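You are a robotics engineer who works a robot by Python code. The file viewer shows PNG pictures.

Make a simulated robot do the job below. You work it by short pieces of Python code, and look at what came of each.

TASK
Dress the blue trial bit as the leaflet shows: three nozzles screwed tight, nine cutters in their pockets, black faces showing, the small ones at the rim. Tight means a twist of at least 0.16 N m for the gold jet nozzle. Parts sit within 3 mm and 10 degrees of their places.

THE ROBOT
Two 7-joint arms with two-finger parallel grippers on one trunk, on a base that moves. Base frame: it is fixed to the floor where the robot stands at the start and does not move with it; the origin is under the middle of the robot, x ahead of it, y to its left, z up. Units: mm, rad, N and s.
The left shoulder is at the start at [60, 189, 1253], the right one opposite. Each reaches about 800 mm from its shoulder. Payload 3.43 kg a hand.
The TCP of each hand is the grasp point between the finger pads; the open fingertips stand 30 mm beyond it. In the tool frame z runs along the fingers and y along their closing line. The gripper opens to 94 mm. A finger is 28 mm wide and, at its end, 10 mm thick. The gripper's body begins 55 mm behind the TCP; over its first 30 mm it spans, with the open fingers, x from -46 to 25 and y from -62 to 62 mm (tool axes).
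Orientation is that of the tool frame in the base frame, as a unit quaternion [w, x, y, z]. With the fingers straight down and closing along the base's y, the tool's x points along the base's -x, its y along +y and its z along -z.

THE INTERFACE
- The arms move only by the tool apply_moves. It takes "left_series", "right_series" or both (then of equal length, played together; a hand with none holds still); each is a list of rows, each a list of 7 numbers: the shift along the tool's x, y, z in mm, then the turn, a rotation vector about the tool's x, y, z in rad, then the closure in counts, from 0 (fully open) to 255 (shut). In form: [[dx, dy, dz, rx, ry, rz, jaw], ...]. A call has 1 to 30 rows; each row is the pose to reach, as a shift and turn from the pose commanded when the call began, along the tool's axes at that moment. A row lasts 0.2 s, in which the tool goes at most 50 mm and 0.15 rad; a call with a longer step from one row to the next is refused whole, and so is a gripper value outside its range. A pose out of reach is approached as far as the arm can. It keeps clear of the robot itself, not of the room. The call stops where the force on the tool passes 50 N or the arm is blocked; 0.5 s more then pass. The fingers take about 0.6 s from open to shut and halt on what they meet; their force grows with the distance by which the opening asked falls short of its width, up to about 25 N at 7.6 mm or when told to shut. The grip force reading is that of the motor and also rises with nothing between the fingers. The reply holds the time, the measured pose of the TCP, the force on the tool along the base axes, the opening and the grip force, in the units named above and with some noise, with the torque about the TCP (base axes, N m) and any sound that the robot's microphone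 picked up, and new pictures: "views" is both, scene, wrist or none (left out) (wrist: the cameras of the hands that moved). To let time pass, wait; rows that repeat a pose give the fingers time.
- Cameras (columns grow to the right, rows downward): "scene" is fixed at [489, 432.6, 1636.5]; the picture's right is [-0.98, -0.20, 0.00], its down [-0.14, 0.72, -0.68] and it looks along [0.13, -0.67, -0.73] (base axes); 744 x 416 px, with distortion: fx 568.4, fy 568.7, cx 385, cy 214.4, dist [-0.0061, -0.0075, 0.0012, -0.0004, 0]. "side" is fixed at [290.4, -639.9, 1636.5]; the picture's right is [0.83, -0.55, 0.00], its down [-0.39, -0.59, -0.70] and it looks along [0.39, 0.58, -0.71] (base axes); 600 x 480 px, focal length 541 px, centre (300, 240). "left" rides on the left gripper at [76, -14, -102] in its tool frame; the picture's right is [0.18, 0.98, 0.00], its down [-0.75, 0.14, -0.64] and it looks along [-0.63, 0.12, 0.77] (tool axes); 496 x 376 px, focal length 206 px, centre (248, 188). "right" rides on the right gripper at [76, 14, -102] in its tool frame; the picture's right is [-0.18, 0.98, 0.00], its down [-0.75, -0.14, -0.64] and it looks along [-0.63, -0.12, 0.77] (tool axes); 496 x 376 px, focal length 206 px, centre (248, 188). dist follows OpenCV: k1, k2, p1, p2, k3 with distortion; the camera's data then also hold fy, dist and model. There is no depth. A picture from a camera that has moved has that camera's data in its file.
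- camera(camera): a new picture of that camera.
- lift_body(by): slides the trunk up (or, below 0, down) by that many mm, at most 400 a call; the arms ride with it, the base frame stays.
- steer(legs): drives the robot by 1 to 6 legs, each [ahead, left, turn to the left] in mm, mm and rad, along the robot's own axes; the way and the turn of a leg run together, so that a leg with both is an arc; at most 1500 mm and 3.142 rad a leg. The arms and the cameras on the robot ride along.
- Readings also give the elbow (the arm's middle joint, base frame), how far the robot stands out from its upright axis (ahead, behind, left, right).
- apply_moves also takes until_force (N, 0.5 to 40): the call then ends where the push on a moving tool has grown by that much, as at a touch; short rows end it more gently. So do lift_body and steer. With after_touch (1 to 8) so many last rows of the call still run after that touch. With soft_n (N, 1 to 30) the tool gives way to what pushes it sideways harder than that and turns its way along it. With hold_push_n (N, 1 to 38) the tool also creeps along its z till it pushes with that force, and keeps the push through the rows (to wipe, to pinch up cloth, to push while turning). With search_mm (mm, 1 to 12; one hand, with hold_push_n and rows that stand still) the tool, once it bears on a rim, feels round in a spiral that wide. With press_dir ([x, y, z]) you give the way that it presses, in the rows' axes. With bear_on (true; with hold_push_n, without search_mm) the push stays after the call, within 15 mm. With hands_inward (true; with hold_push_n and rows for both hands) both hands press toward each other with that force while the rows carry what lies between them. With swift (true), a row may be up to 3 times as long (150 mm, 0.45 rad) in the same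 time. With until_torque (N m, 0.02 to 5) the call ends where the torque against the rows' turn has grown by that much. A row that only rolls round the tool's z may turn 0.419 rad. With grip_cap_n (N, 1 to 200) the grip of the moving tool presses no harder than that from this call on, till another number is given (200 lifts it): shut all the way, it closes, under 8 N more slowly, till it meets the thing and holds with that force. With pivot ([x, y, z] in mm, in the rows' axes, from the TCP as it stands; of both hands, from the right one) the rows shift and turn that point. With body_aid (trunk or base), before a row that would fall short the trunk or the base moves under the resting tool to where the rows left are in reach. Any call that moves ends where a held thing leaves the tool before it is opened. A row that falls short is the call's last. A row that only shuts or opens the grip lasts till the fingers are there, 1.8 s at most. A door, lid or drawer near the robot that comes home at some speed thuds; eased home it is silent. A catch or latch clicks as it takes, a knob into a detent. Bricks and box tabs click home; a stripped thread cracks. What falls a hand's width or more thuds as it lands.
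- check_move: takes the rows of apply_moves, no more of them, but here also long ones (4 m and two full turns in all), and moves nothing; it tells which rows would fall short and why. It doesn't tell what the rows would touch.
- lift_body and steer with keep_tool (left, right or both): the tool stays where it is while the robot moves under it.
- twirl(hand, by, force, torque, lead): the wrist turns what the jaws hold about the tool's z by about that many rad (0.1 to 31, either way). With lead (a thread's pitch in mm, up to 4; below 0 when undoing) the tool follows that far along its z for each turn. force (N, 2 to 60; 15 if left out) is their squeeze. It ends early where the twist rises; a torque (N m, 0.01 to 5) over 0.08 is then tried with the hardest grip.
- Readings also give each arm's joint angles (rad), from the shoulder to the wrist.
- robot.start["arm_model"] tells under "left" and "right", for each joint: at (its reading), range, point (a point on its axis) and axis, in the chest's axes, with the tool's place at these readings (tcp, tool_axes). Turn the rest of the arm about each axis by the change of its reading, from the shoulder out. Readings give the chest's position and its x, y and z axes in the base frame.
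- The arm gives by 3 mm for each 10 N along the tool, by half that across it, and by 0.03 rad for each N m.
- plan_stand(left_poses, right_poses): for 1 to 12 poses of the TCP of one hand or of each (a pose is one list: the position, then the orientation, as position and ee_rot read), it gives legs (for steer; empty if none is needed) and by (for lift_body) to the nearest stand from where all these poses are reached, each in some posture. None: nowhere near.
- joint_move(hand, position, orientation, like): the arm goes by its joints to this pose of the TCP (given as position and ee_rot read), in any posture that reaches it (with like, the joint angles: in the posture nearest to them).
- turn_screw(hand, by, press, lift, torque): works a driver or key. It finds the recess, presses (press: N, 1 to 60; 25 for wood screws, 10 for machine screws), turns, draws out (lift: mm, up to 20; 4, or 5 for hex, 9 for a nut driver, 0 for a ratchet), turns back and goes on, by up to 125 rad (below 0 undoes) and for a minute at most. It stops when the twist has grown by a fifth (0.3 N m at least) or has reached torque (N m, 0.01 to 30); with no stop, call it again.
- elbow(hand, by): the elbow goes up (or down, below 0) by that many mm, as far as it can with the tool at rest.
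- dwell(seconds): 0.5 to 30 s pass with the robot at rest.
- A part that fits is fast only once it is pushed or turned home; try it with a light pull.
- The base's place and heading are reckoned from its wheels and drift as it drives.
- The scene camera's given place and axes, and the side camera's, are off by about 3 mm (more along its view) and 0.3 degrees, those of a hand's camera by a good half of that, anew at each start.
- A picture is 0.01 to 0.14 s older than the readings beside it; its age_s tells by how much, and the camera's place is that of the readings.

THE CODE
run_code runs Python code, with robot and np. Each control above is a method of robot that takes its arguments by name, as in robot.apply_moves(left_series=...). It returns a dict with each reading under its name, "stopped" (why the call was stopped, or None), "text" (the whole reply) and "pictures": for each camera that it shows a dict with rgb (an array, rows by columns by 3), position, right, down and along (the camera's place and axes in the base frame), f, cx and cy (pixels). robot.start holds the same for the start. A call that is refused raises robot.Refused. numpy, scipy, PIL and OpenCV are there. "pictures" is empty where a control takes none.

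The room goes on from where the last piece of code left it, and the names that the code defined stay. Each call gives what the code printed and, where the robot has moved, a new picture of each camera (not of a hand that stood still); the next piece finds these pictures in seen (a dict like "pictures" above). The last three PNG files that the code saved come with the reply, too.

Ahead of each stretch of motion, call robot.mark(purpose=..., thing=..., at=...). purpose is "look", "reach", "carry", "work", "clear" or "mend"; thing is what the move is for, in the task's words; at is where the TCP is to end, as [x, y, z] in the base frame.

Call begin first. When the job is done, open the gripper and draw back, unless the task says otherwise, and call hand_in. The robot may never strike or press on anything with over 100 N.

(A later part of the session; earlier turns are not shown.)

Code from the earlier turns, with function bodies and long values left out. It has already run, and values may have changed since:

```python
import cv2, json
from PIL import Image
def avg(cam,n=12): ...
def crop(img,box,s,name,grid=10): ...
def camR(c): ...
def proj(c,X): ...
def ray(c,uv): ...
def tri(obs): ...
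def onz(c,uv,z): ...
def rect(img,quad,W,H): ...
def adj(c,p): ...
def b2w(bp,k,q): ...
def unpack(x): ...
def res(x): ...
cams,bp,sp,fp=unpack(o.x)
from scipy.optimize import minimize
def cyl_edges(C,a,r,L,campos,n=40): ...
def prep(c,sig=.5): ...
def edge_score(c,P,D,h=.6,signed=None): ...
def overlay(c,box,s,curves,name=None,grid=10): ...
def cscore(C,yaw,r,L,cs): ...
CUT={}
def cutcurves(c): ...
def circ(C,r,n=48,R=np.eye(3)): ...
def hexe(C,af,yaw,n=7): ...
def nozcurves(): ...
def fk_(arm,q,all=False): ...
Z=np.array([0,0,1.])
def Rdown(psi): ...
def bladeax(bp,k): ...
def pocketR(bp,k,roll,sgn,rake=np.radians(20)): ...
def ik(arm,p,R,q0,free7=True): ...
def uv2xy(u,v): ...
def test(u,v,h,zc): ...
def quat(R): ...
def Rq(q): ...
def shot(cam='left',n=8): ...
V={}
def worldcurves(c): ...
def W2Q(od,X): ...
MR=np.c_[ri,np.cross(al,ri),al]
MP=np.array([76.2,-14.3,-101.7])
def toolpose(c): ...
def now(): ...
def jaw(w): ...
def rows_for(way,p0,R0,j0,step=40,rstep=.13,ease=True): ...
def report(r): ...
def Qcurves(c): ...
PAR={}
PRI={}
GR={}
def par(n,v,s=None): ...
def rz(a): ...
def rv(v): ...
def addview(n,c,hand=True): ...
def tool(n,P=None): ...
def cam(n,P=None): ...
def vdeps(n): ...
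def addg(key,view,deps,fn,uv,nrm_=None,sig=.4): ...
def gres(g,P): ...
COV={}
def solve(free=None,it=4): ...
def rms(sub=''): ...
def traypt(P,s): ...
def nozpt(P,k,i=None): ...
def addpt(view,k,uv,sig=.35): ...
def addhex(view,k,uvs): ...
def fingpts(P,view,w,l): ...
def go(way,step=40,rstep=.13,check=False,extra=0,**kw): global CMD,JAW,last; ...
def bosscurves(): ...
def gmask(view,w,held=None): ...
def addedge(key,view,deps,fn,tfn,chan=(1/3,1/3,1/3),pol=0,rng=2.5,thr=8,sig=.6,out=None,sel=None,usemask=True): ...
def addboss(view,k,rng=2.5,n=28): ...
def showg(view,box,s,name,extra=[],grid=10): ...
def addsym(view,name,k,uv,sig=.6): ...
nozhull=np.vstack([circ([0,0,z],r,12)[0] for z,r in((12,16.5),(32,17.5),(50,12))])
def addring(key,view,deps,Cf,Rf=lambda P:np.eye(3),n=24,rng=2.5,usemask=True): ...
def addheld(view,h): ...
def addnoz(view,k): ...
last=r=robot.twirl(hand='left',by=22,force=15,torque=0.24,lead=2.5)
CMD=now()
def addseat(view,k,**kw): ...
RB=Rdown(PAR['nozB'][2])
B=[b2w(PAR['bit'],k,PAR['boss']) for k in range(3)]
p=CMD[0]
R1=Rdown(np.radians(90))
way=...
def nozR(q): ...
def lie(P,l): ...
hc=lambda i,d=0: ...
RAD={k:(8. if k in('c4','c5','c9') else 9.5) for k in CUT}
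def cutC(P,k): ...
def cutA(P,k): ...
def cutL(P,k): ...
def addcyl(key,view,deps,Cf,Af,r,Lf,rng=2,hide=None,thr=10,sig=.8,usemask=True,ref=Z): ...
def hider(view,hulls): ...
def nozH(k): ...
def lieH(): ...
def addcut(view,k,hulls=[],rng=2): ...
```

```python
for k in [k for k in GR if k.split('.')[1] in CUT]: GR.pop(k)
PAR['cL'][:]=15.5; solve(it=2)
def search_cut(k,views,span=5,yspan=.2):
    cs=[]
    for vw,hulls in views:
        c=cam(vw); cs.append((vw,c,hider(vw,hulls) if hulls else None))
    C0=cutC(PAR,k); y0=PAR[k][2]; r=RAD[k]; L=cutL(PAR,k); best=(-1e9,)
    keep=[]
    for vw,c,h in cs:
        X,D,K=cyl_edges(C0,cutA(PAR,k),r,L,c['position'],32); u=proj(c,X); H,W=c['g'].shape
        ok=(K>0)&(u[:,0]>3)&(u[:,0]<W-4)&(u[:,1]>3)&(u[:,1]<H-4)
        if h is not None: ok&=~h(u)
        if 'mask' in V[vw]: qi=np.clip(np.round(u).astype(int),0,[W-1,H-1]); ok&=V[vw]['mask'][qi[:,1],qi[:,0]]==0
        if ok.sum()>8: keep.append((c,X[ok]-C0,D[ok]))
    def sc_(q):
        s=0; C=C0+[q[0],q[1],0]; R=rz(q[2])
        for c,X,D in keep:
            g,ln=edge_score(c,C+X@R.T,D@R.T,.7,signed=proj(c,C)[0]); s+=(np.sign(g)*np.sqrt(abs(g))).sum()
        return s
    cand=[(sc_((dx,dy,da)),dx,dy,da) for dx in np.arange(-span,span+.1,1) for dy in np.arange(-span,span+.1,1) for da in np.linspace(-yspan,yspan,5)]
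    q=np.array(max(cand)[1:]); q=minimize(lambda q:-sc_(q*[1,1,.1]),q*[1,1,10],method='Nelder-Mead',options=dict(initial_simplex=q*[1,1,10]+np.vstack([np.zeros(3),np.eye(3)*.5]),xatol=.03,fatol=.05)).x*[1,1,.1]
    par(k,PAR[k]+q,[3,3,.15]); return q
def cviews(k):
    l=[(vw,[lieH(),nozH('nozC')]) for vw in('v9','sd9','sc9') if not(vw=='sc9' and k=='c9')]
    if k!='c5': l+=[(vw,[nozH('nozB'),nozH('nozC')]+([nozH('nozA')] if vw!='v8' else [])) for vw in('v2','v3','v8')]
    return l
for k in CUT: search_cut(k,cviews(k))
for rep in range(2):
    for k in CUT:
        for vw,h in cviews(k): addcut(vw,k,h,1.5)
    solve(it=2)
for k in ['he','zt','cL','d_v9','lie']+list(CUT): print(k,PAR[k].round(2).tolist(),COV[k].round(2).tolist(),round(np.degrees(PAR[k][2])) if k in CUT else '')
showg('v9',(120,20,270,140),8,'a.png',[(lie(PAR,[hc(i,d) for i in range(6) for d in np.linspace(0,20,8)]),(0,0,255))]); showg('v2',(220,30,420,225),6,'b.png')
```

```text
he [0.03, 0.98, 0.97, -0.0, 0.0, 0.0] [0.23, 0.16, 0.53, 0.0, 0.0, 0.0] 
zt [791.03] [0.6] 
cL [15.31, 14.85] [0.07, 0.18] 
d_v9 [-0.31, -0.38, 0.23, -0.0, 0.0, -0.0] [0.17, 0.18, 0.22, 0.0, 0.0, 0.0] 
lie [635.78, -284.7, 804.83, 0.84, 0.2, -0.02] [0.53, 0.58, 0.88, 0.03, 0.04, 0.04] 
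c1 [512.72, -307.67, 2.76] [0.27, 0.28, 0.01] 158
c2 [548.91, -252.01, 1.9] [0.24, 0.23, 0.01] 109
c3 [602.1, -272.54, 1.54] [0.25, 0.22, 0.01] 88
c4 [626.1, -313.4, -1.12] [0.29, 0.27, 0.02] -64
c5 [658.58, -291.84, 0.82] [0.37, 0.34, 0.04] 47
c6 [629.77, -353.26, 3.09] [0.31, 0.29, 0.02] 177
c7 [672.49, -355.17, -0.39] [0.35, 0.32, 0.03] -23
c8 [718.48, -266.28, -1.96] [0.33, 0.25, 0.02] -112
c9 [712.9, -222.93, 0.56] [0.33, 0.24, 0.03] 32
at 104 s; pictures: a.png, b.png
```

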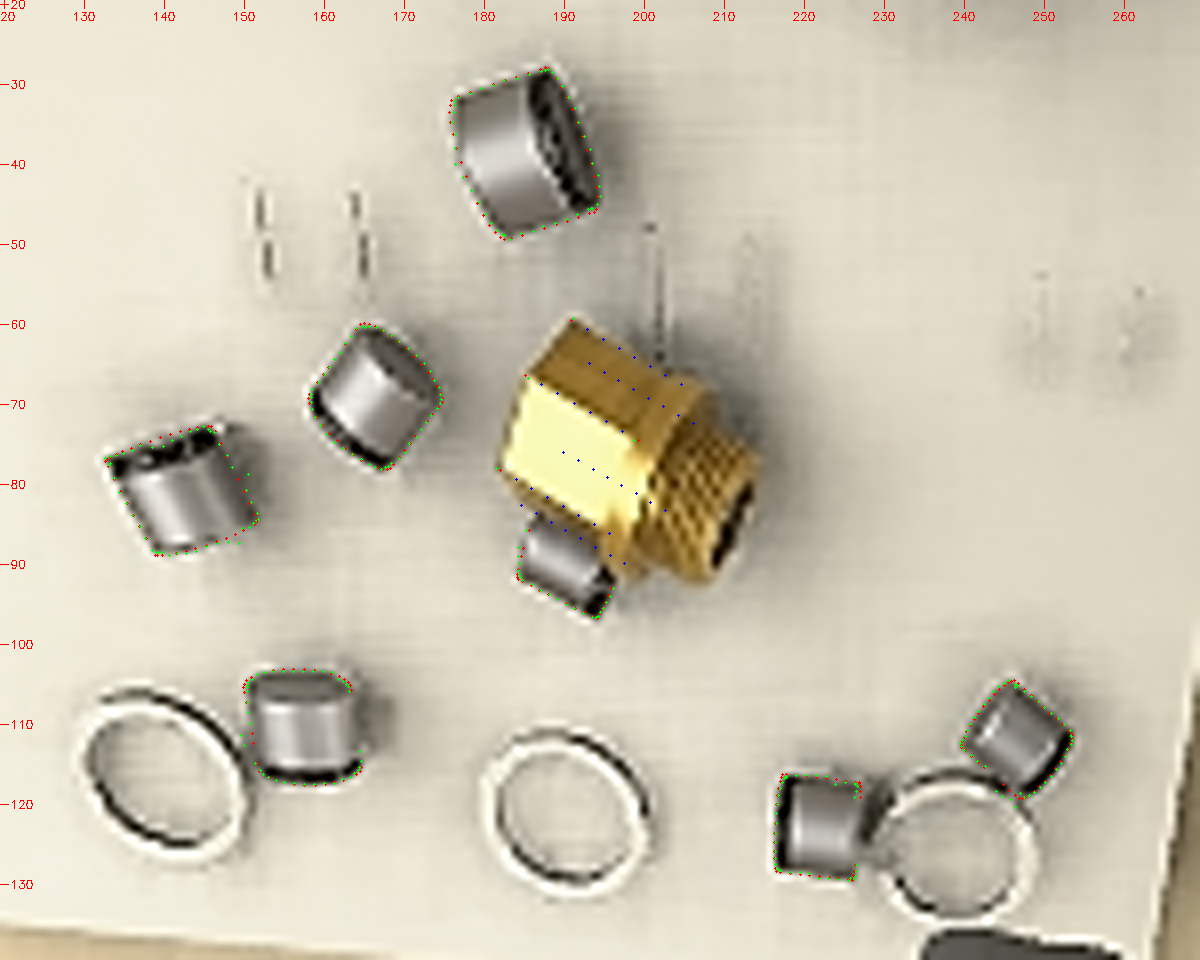

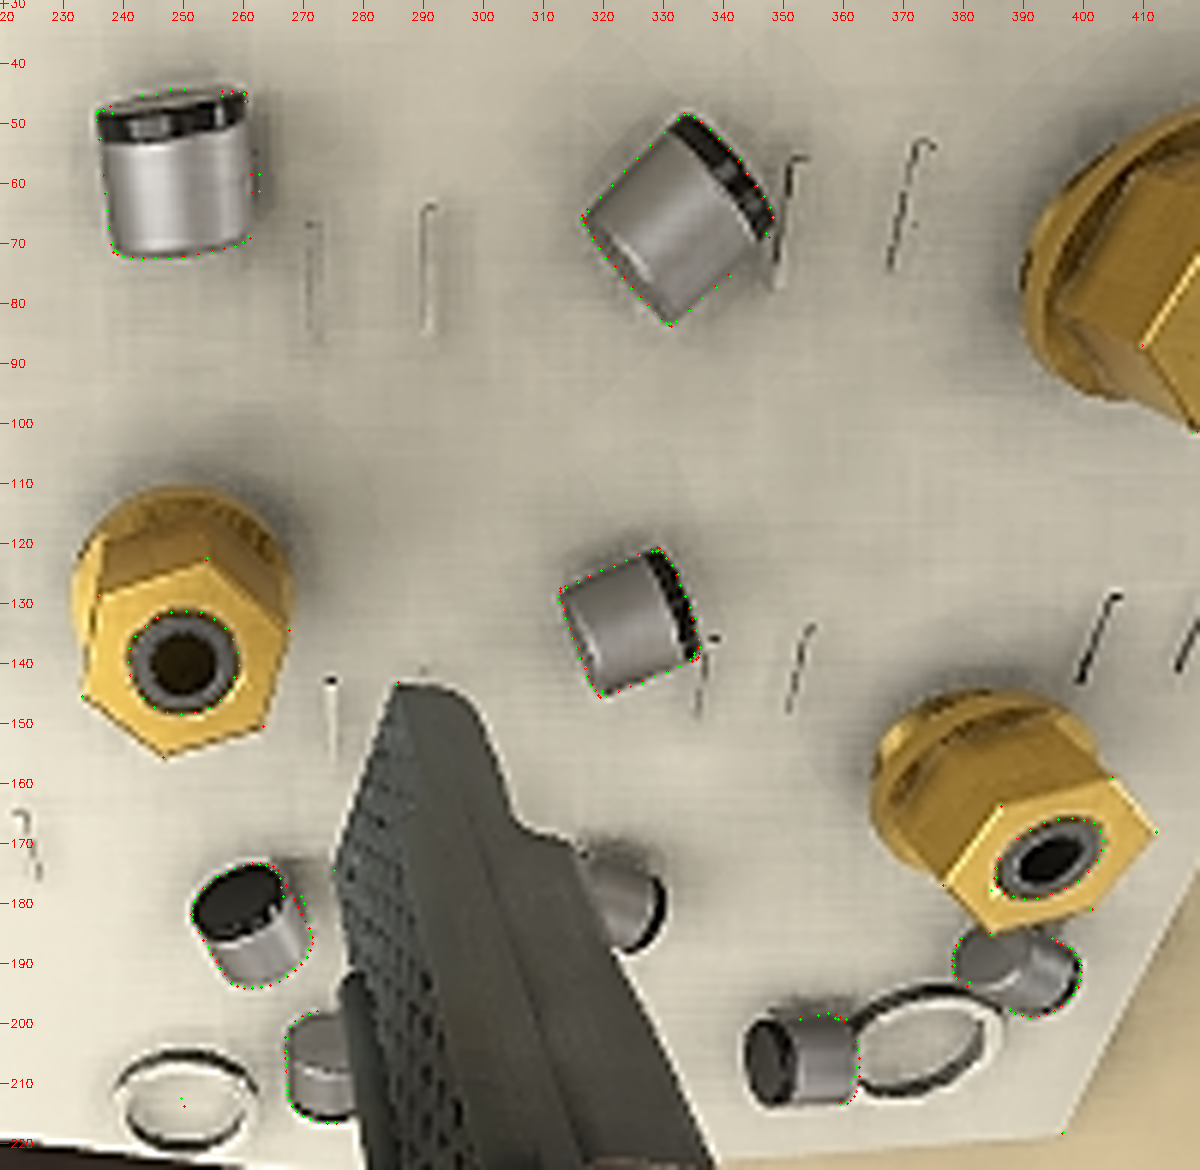

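```python
def boxpts(lo,hi,n=14):
    out=[]
    for ax in range(3):
        o=[a for a in range(3) if a!=ax]
        for s in(0,1):
            for t in(0,1):
                p=np.zeros((n,3)); p[:,ax]=np.linspace(lo[ax],hi[ax],n); p[:,o[0]]=(lo,hi)[s][o[0]]; p[:,o[1]]=(lo,hi)[t][o[1]]; out.append(p)
    return np.vstack(out)
def handshape(w):
    S={'body':boxpts([-46,-45,-115],[25,45,-55]),'wrist':np.vstack([circ([0,0,z],45,24)[0] for z in(-115,-140,-170,-205,-240)]),
       'cam':MP+boxpts([-22,-22,-28],[22,22,3])@MR.T}
    for s in(-1,1):
        S['tip%d'%s]=boxpts([-14,s*w/2,10],[14,s*(w/2+10),30]); S['fing%d'%s]=boxpts([-15,s*w/2,-55],[15,s*(w/2+18),10])
    return S
p,R=tool('v9'); cols=[(255,0,0),(0,255,0),(0,255,255),(255,255,0),(255,0,255),(255,255,0),(255,0,255)]
ex=[(p+X@R.T,c_) for X,c_ in zip(handshape(0).values(),cols)]
overlay(cam('sc9'),(300,20,440,200),6,ex,'a.png'); overlay(cam('sd9'),(285,140,415,300),7,ex,'b.png')
p,R=np.array(robot.start['right_position']),Rq(robot.start['right_ee_rot'])
ex=[(p+(X*[1,-1,1])@R.T,c_) for X,c_ in zip(handshape(94).values(),cols)]
overlay(cams['sc'],(550,40,744,300),4,ex,'c.png');
```

```text
at 104 s; pictures: a.png, b.png, c.png
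```

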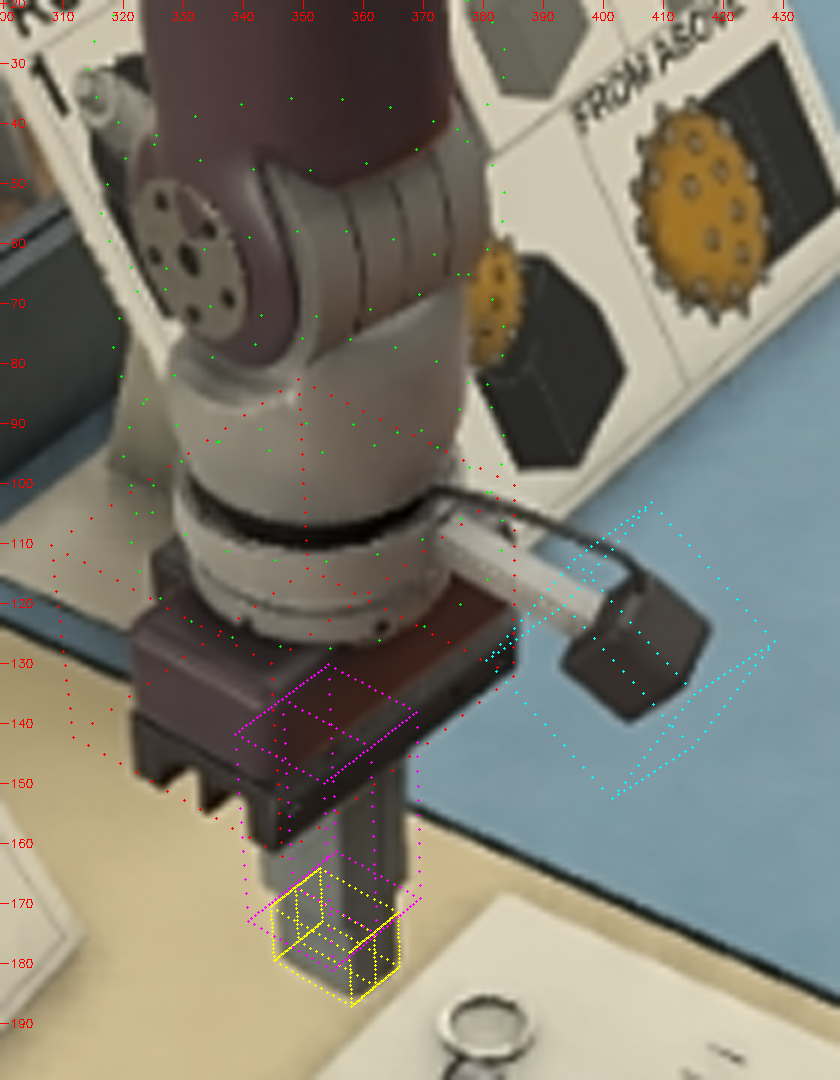

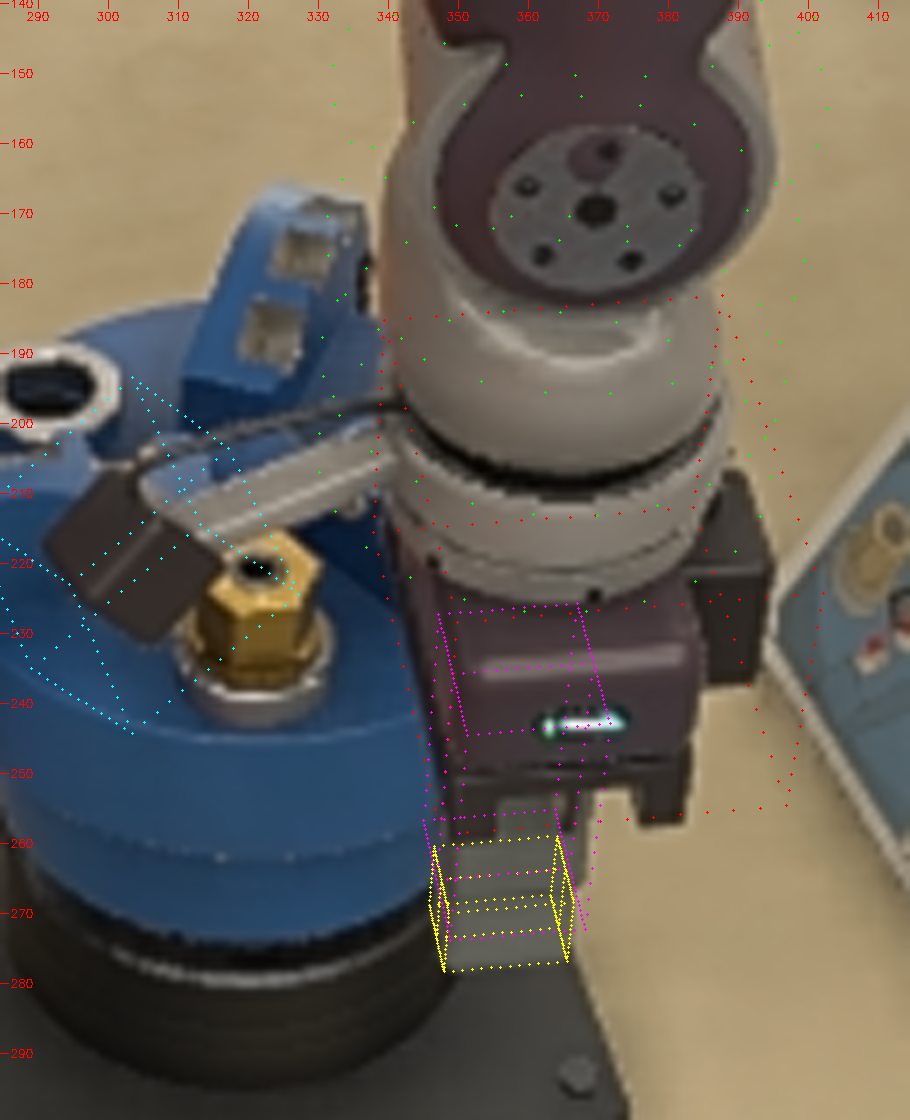

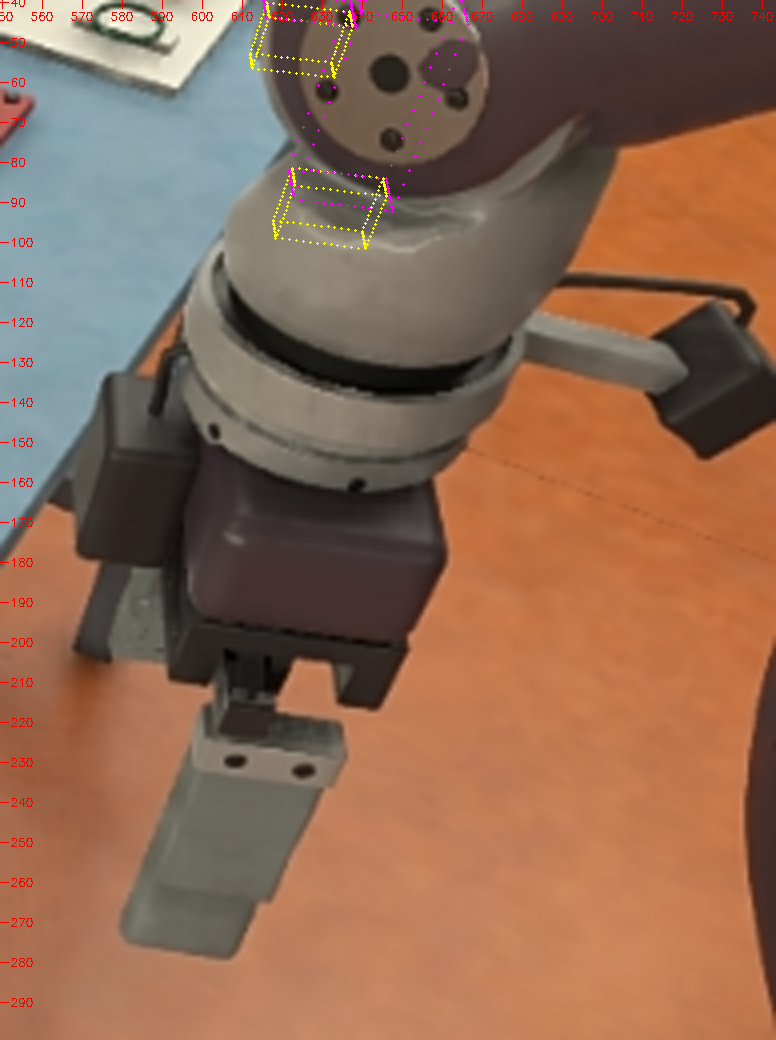

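```python
def lean(xaz,phi):
    "tool x toward azimuth xaz; hand leans toward its +x side by phi (camera side low), below 0 the other way"
    return Rdown(xaz-np.pi/2)@rv([0,-phi,0])
print(lean(0,.5))
def ikW(p,R,q0=None):
    ch=np.array(last['chest position']); CA=np.array(last['chest axes']); pl=CA@(p-ch); Rl=CA@R
    best=None
    for q5 in(0,1.3,-1.3):
      for q6 in(-.6,.6):
        q=np.array(last['left_joint angles']); q[4]=q5;q[5]=q6; q[6]=(np.arctan2(Rl[1,1],Rl[0,1])-np.pi/2-q[0]-q5+np.pi)%(2*np.pi)-np.pi
        s=ik('left',pl,Rl,q,False)
        if best is None or (s[1]<1 and (best[1]>1 or s[2]>best[2]+.05)) or (best[1]>1 and s[1]<best[1]): best=s
    return best
N=np.array([565,-362,807.])
for nm,R in (('pick',lean(np.radians(178),np.radians(48))),('set',lean(np.radians(218),-np.radians(53))),('set2',lean(np.radians(233),-np.radians(53)))):
    print(nm,ikW(N-R[:,2]*30,R))
q=PAR['lie']; nh=np.array([np.cos(q[3]),np.sin(q[3]),0]); gD=np.r_[(q[:3]+nh*41.7)[:2],833]; RD=lean(q[3]+np.pi,0); print(gD)
JAW=255
robot.mark(purpose='mend',thing='gold jet nozzle',at=list(map(float,gD)))
go([(gD+[0,0,110],Rdown(np.radians(120)),jaw(34)),(gD+[0,0,38],RD,jaw(34))],extra=2)
addview('v10',shot()); gmask('v10',34)
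def liecurves(): return [(lie(PAR,[hc(i,d) for i in range(6) for d in np.linspace(0,20,8)]),(0,0,255))]+[(lie(PAR,circ([0,0,d],r)[0]),(255,0,0)) for d,r in((0,7.9),(20,17),(25,17),(37,11))]
overlay(cam('v10'),(170,40,330,180),8,liecurves(),'a.png',5);
```

```text
[[ 0.88  0.   -0.48]
 [ 0.   -1.   -0.  ]
 [-0.48  0.   -0.88]]
pick (array([-0.54,  1.7 ,  0.46,  0.91,  1.76, -0.85, -0.1 ]), np.float64(2.1915641799870013e-13), np.float64(0.8756236532864204))
set (array([ 0.52,  2.02, -0.11,  1.12,  1.25,  0.95,  0.13]), np.float64(0.01384760068905828), np.float64(0.004974719266922389))
set2 (array([0.54, 1.73, 0.5 , 0.91, 1.57, 0.92, 0.  ]), np.float64(0.00945957379433339), np.float64(0.03501450724646893))
[ 663.48 -253.53  833.  ]
stop: None | p [ 664.53 -252.61  871.66] psi 138.3 z [-0.002, -0.004, -1.0] w 34.0 gf 0.0 F [0.0, 0.2, -0.3] T [0.02, 0.01, 0.0] q [0.408, 1.223, 0.574, 1.403, -0.059, -0.063, 1.677] chest z 1363.1
    left joints allow a turn about the tool's z of: [6.283, -4.189]
    err [1.05 0.92 0.66] [-0.22  0.12 -0.09]
at 106 s; pictures: scene, left, side, a.png
```

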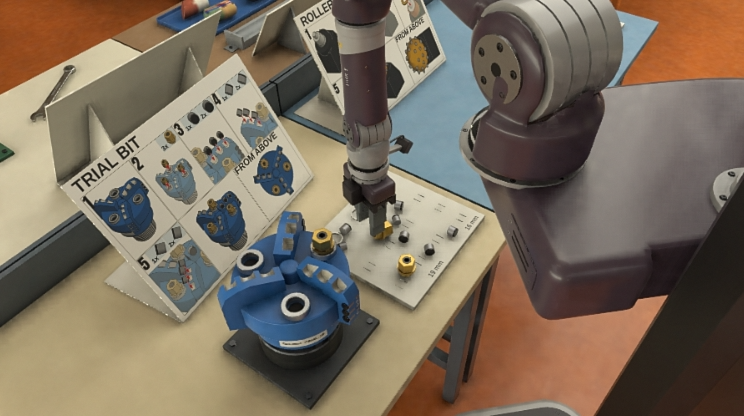

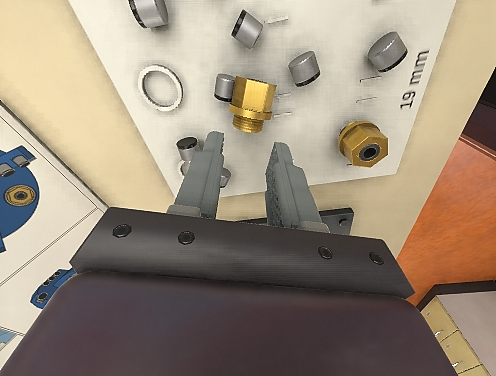

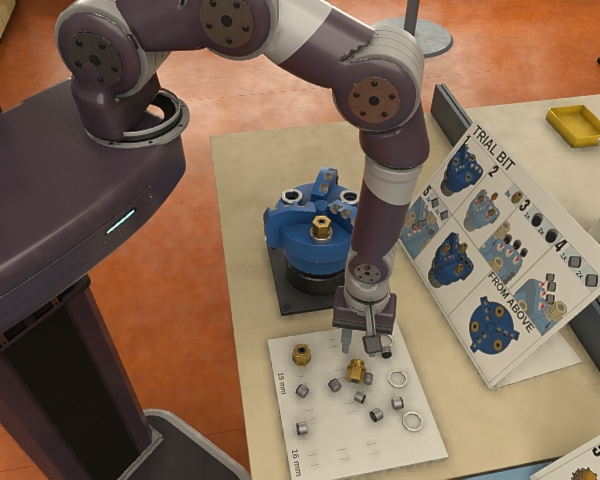

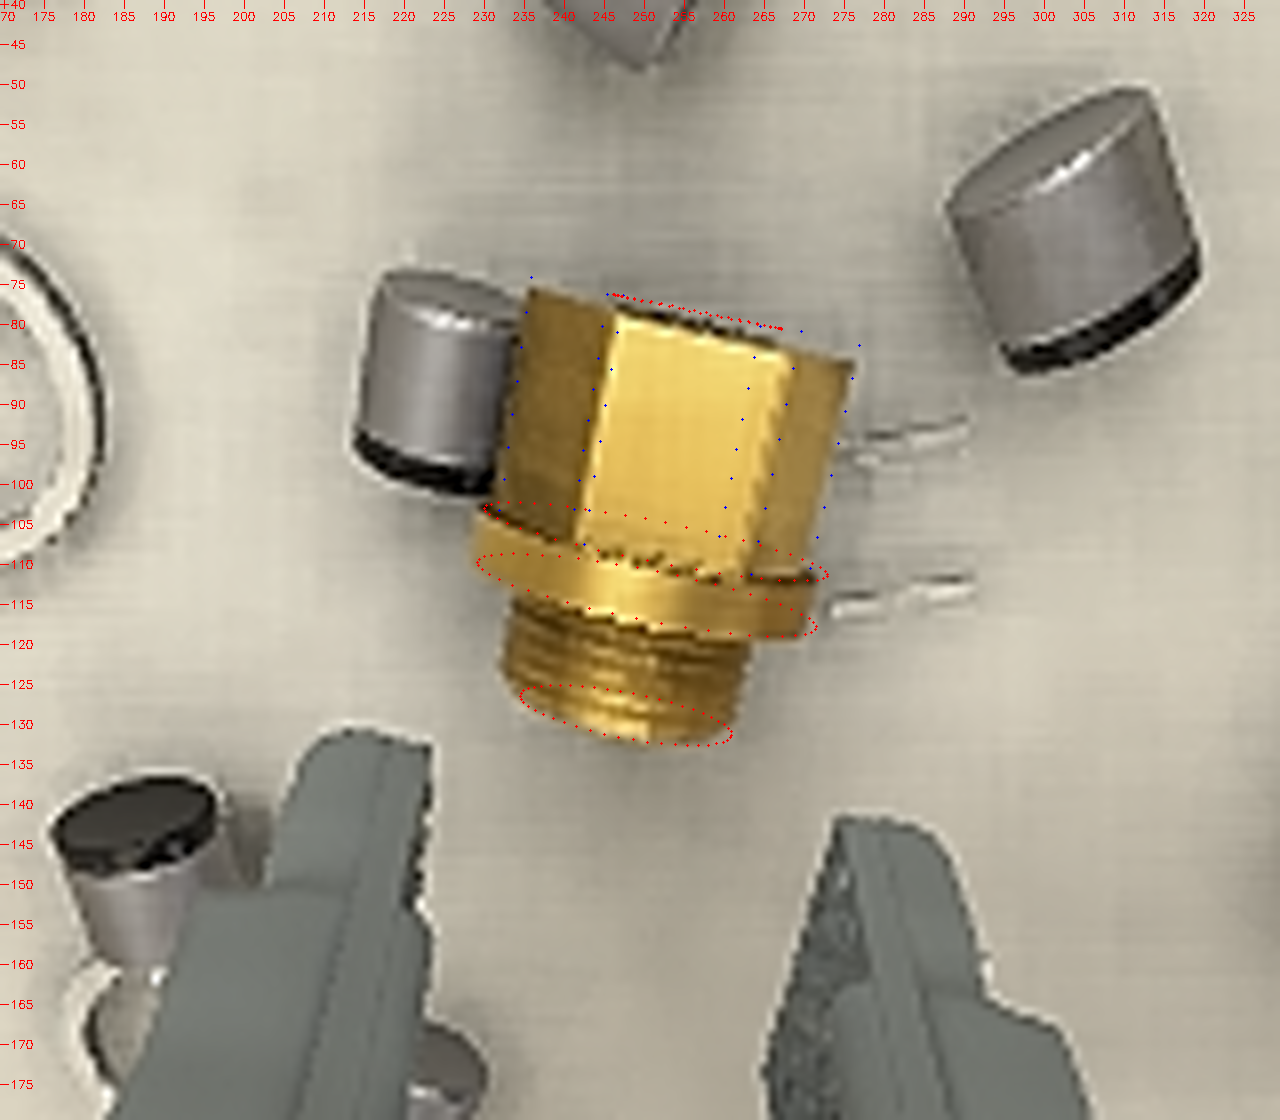

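```python
for nm,R in [('pick%d'%a,lean(np.radians(a),np.radians(50))) for a in(165,185,200)]+[('set%d'%a,lean(np.radians(a+180),-np.radians(49))) for a in(50,65,80)]:
    print(nm,ikW(N-R[:,2]*30,R))
ERR=now()[0]-CMD[0]
gD=np.r_[(q[:3]+nh*41.2)[:2]-ERR[:2]*.85,833]
go([(gD,RD,jaw(33))],step=12,extra=1,until_force=4)
addview('v11',shot()); overlay(cam('v11'),(170,60,330,190),8,liecurves(),'a.png',5);
```

```text
pick165 (array([-0.56,  1.68,  0.46,  1.07,  1.42, -0.88,  0.1 ]), np.float64(3.386238266413692e-13), np.float64(0.9157116463799692))
pick185 (array([-0.55,  1.77,  0.36,  0.86,  1.93, -0.92, -0.19]), np.float64(2.717879720285365e-13), np.float64(0.8110585411855478))
pick200 (array([-0.5 ,  1.92,  0.15,  0.74,  2.23, -1.05, -0.34]), np.float64(4.694882683661224e-13), np.float64(0.6077989018802261))
set50 (array([ 0.5 ,  1.71,  0.38,  1.07,  1.57,  0.85, -0.03]), np.float64(0.007264864613424632), np.float64(0.10566154910812742))
set65 (array([ 0.48,  1.94, -0.11,  1.56, -1.12, -0.94,  2.85]), np.float64(0.012897888211870491), np.float64(0.15485547895627905))
set80 (array([ 0.4 ,  1.96, -0.11,  1.67, -0.76, -1.11,  2.79]), np.float64(0.006295102947884113), np.float64(0.21653624998377374))
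stop: None | p [ 663.13 -256.5   832.5 ] psi 138.2 z [-0.003, -0.004, -1.0] w 34.0 gf 0.0 F [0.4, 0.0, -0.9] T [0.02, -0.03, 0.02] q [0.403, 1.374, 0.534, 1.279, -0.079, -0.049, 1.7] chest z 1363.1
    left joints allow a turn about the tool's z of: [6.283, -4.189]
    err [ 0.87 -1.81 -0.5 ] [-0.25  0.16 -0.16]
at 109 s; pictures: scene, left, side, a.png
```

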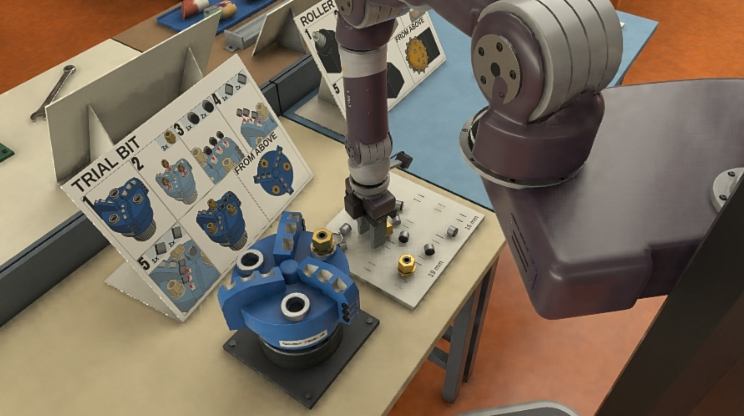

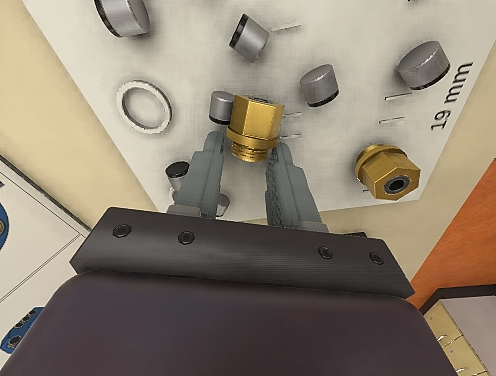

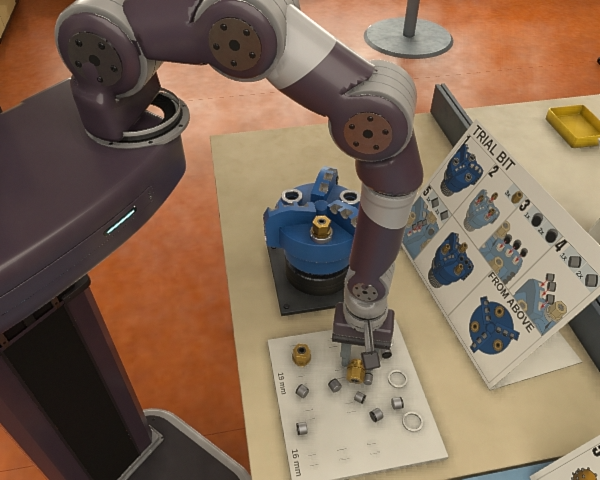

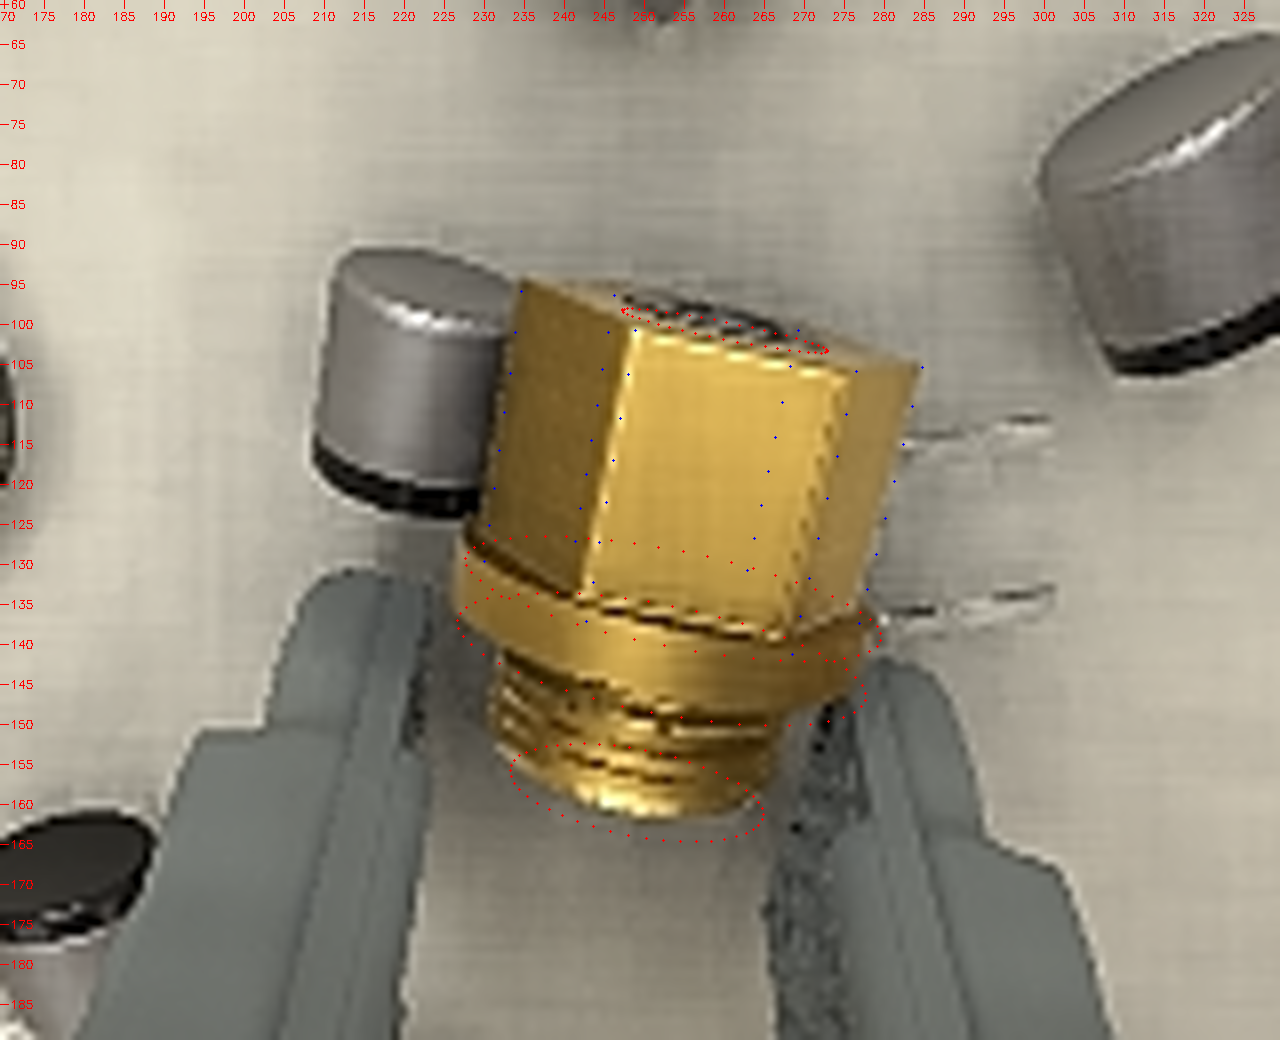

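```python
a=robot.camera(camera='left')['pictures']['left']; print(a['age_s'],now()[0])
r=robot.dwell(seconds=.5); report(r); print(now()[0]-CMD[0])
addview('v12',shot()); print(V['v12']['age_s'])
f=lambda n:V[n]['f32'][80:165,200:300].mean(2).astype(np.float32)
print(cv2.phaseCorrelate(f('v11'),f('v12')))
p,R=tool('v12')
ex=liecurves()+[(p+boxpts([-14,s*18,10],[14,s*28,30])@R.T,(0,255,0)) for s in(-1,1)]
overlay(cam('v12'),(190,80,310,190),10,ex,'a.png',5);
```

```text
0.031 [ 663.13 -256.5   832.5 ]
stop: None | p [ 663.24 -256.51  832.49] psi 138.2 z [-0.003, -0.005, -1.0] w 34.0 gf 0.1 F [-0.1, -0.1, -0.1] T [0.02, -0.02, -0.01] q [0.403, 1.374, 0.534, 1.279, -0.079, -0.049, 1.7] chest z 1363.1
[ 0.98 -1.83 -0.51]
0.042
((0.10548283510514267, -0.07486379681311206), 0.9695474859873454)
at 109 s; pictures: scene, side, a.png
```

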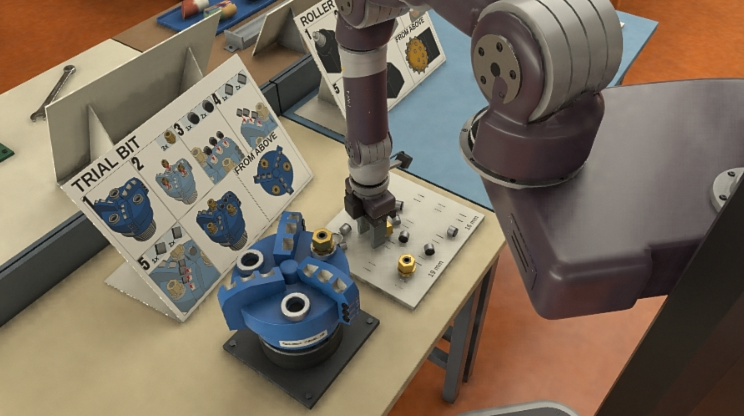

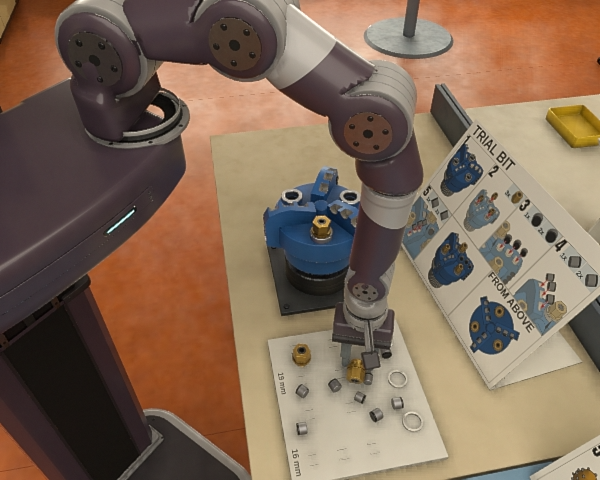

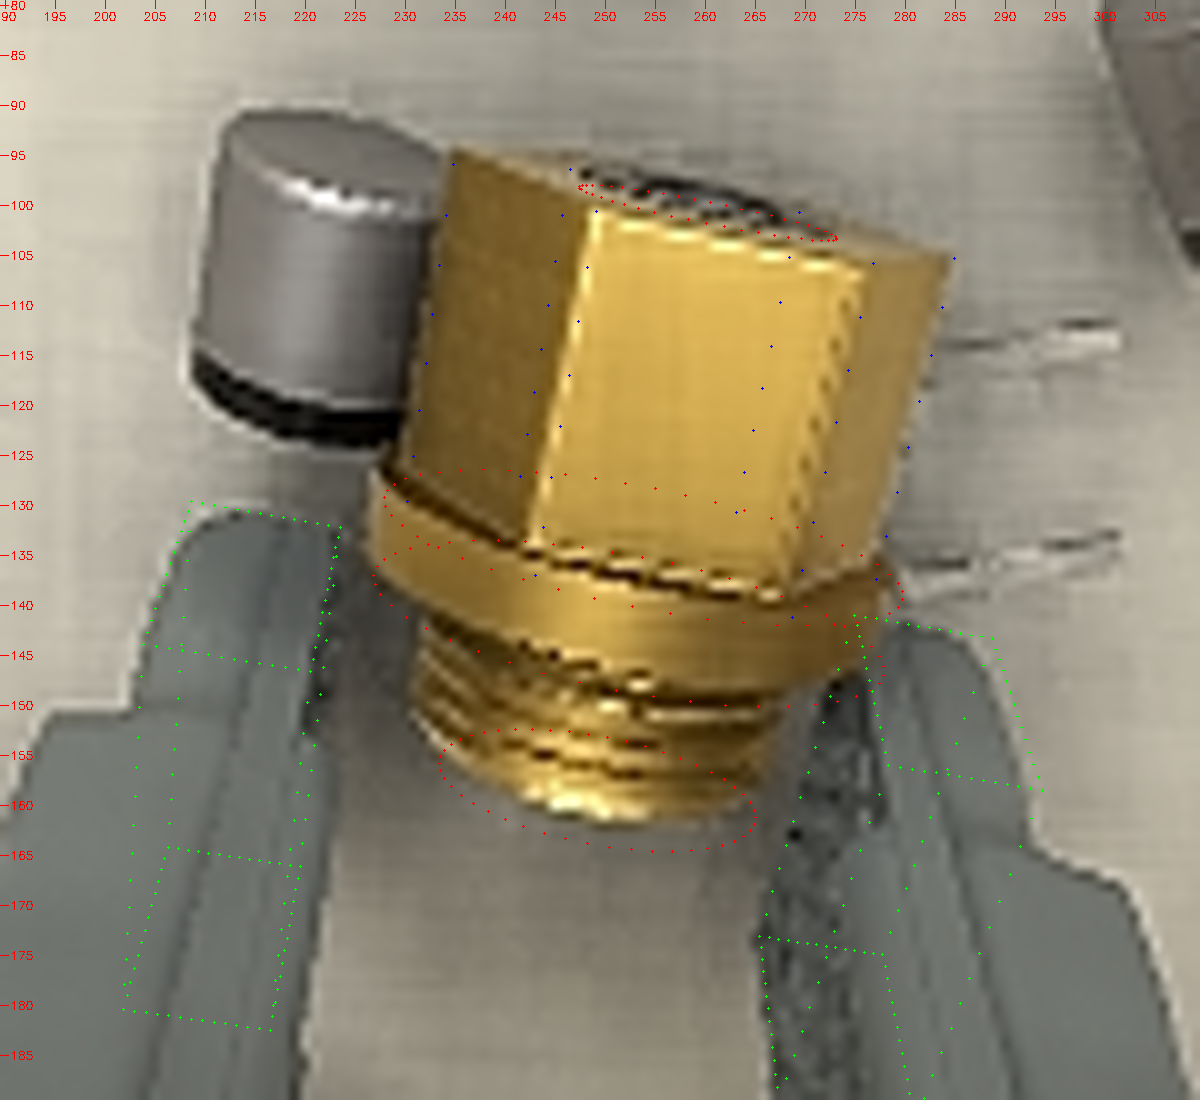

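```python
for n in V:
    if 'T' in V[n]: PRI['d_'+n][1][:]=np.maximum(PRI['d_'+n][1],[.7,.7,.7,.0015,.0015,.0015])
def addview(n,c,hand=True):
    V[n]=c
    if hand: c['T']=toolpose(c); par('d_'+n,np.zeros(6),[.7,.7,.7,.0015,.0015,.0015])
g2=CMD[0]+[0,1.6,0]; d=RD.T@(g2-CMD[0])
last=r=robot.apply_moves(left_series=[[*d,0,0,0,JAW],[*d,0,0,0,JAW],[*d,0,0,0,255]]); report(r); CMD=(g2,RD); JAW=255
addview('v13',shot()); overlay(cam('v13'),(190,80,310,190),10,liecurves(),'a.png',5);
```

```text
stop: None | p [ 663.3  -254.61  833.72] psi 138.1 z [-0.003, -0.004, -1.0] w 23.8 gf 24.6 F [0.8, 0.5, -0.3] T [0.03, -0.02, 0.0] q [0.407, 1.37, 0.538, 1.283, -0.079, -0.052, 1.696] chest z 1363.1
    left joints allow a turn about the tool's z of: [6.283, -4.189]
at 110 s; pictures: scene, left, side, a.png
```

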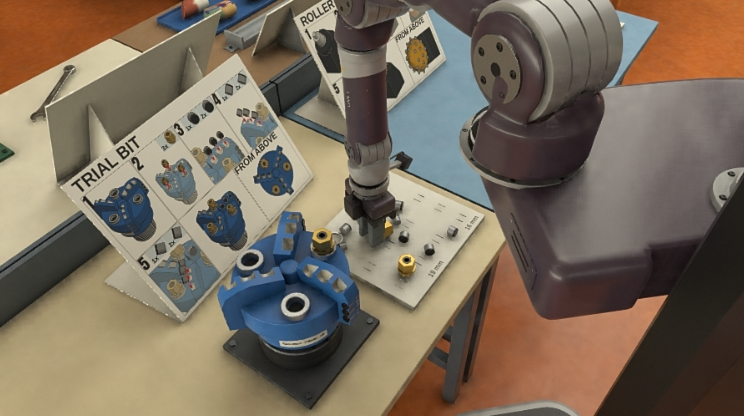

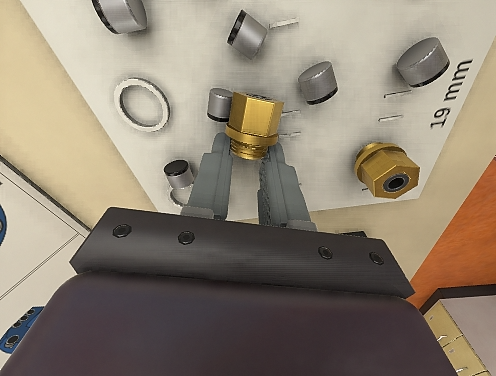

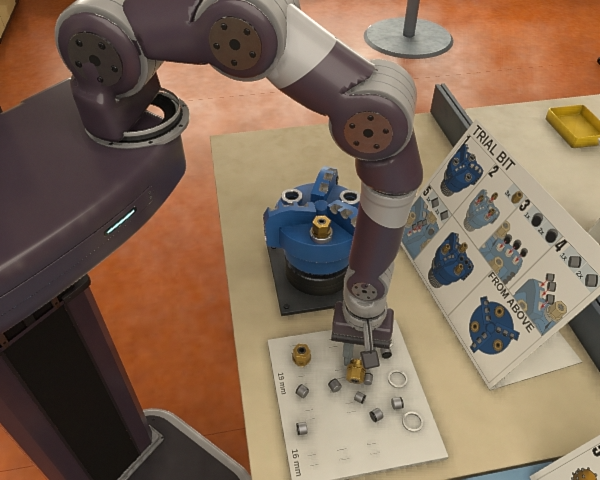

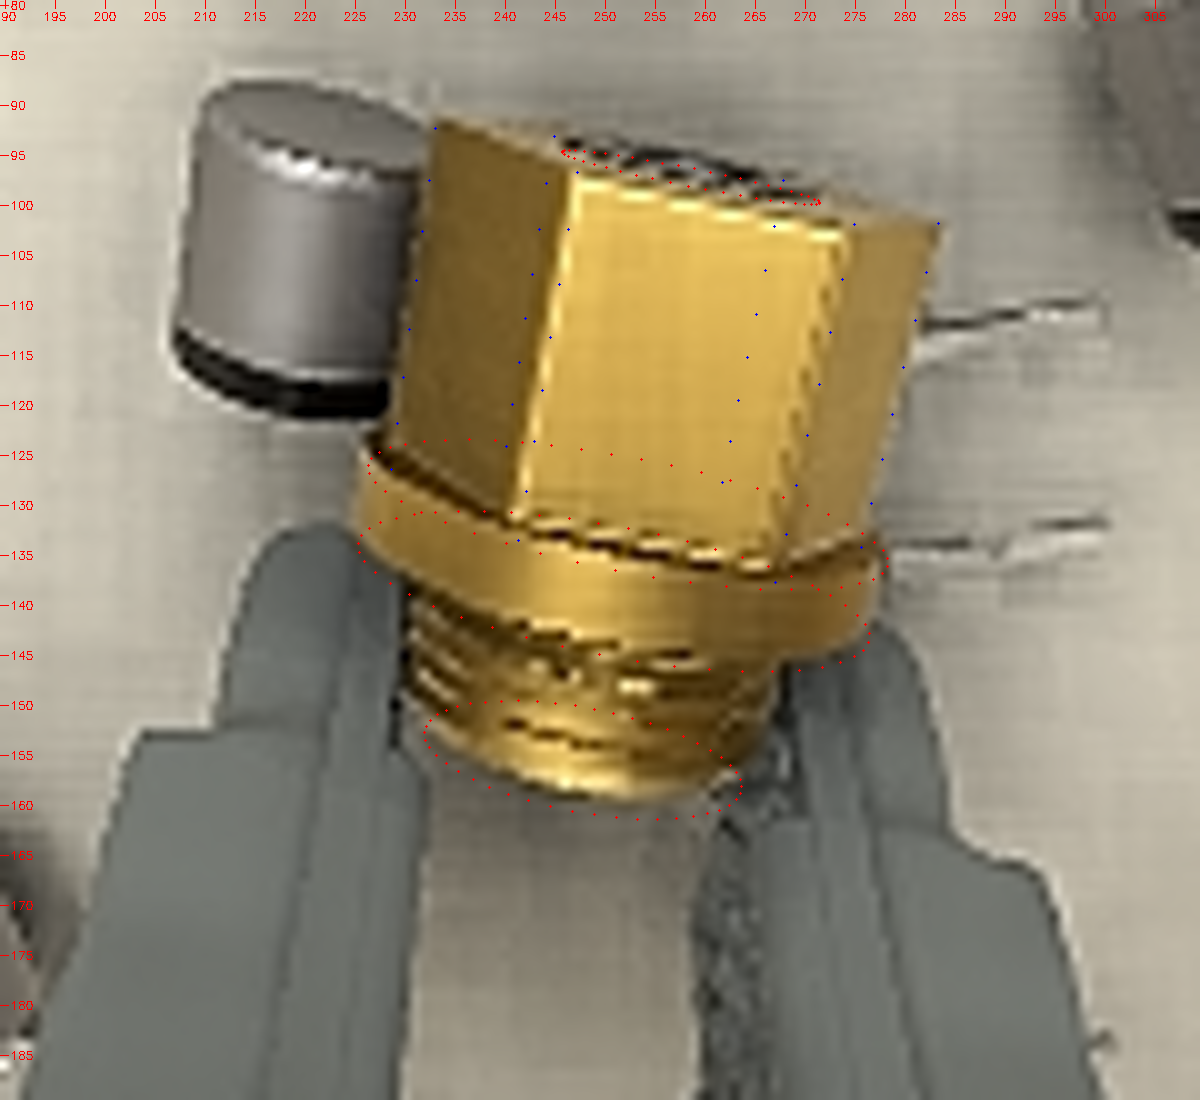

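```python
def topdown(view,box,z,s=4):
    xs=np.arange(box[0],box[2],1/s); ys=np.arange(box[3],box[1],-1/s); X,Y=np.meshgrid(xs,ys)
    u=proj(cam(view),np.c_[X.ravel(),Y.ravel(),np.full(X.size,z)]).astype(np.float32)
    im=np.clip(cv2.remap(V[view]['f32'],u[:,0].reshape(X.shape),u[:,1].reshape(X.shape),cv2.INTER_CUBIC),0,255).astype(np.uint8).copy()
    for x in range(box[0],box[2],20): cv2.putText(im,str(x),(int((x-box[0])*s)-10,14),0,.4,(255,0,0),1); cv2.line(im,(int((x-box[0])*s),16),(int((x-box[0])*s),26),(255,0,0),1)
    for y in range(box[1],box[3],20): cv2.putText(im,str(y),(12,int((box[3]-y)*s)+4),0,.4,(255,0,0),1); cv2.line(im,(0,int((box[3]-y)*s)),(10,int((box[3]-y)*s)),(255,0,0),1)
    return im
Image.fromarray(topdown('sd9',(440,-480,720,-220),792)).save('a.png')
```

```text
at 110 s; pictures: a.png
```

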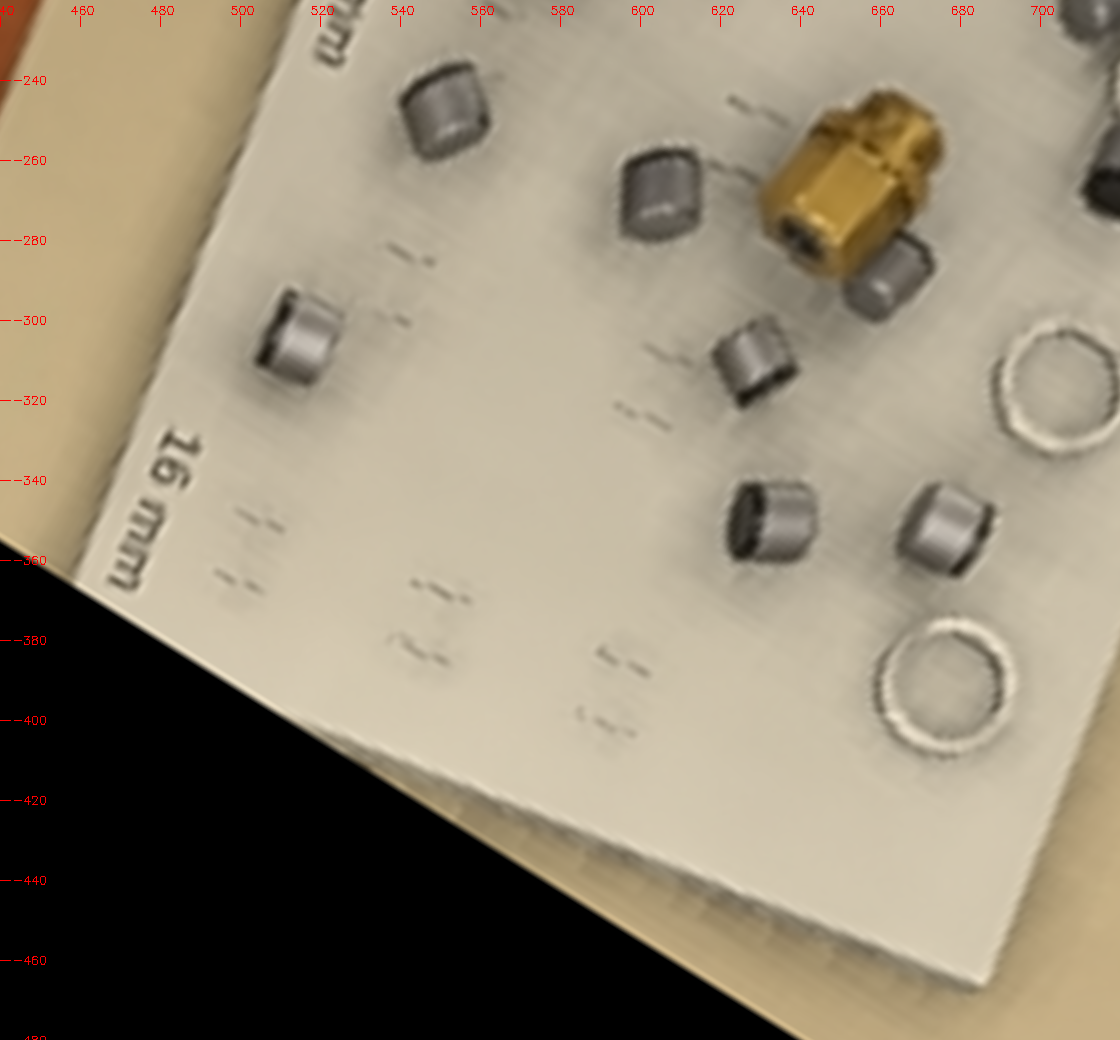

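```python
az2=np.radians(10); n2=np.array([np.cos(az2),np.sin(az2),0]); top2=np.array([549,-343,0.]); g3=top2+n2*40.5+[0,0,833.5]; RD2=lean(az2+np.pi,0); p=CMD[0]
robot.mark(purpose='mend',thing='gold jet nozzle',at=list(map(float,g3)))
r=go([(p+[-1,1,22],RD,255),(p+[-8,-6,30],RD@rv([0,0,.05]),255),(g3+[8,8,30],RD2@rv([0,0,-.05]),255),(g3+[0,0,20],RD2,255),(g3+[0,0,9],RD2,255)],step=14,rstep=.1)
addview('v14',shot()); crop(V['v14']['f32'],(190,80,310,190),8,'a.png',5);
```

```text
stop: None | p [ 587.95 -336.81  842.95] psi 99.6 z [0.005, -0.004, -1.0] w 23.8 gf 25.0 F [-0.6, -0.3, -1.6] T [0.0, -0.04, -0.01] q [0.068, 1.333, 0.593, 1.171, -0.066, 0.035, 1.351] chest z 1367.2
    left joints allow a turn about the tool's z of: [6.283, -4.538]
    err [-0.93 -0.84  0.45] [-0.25 -0.29 -0.38]
at 113 s; pictures: scene, left, side, a.png
```

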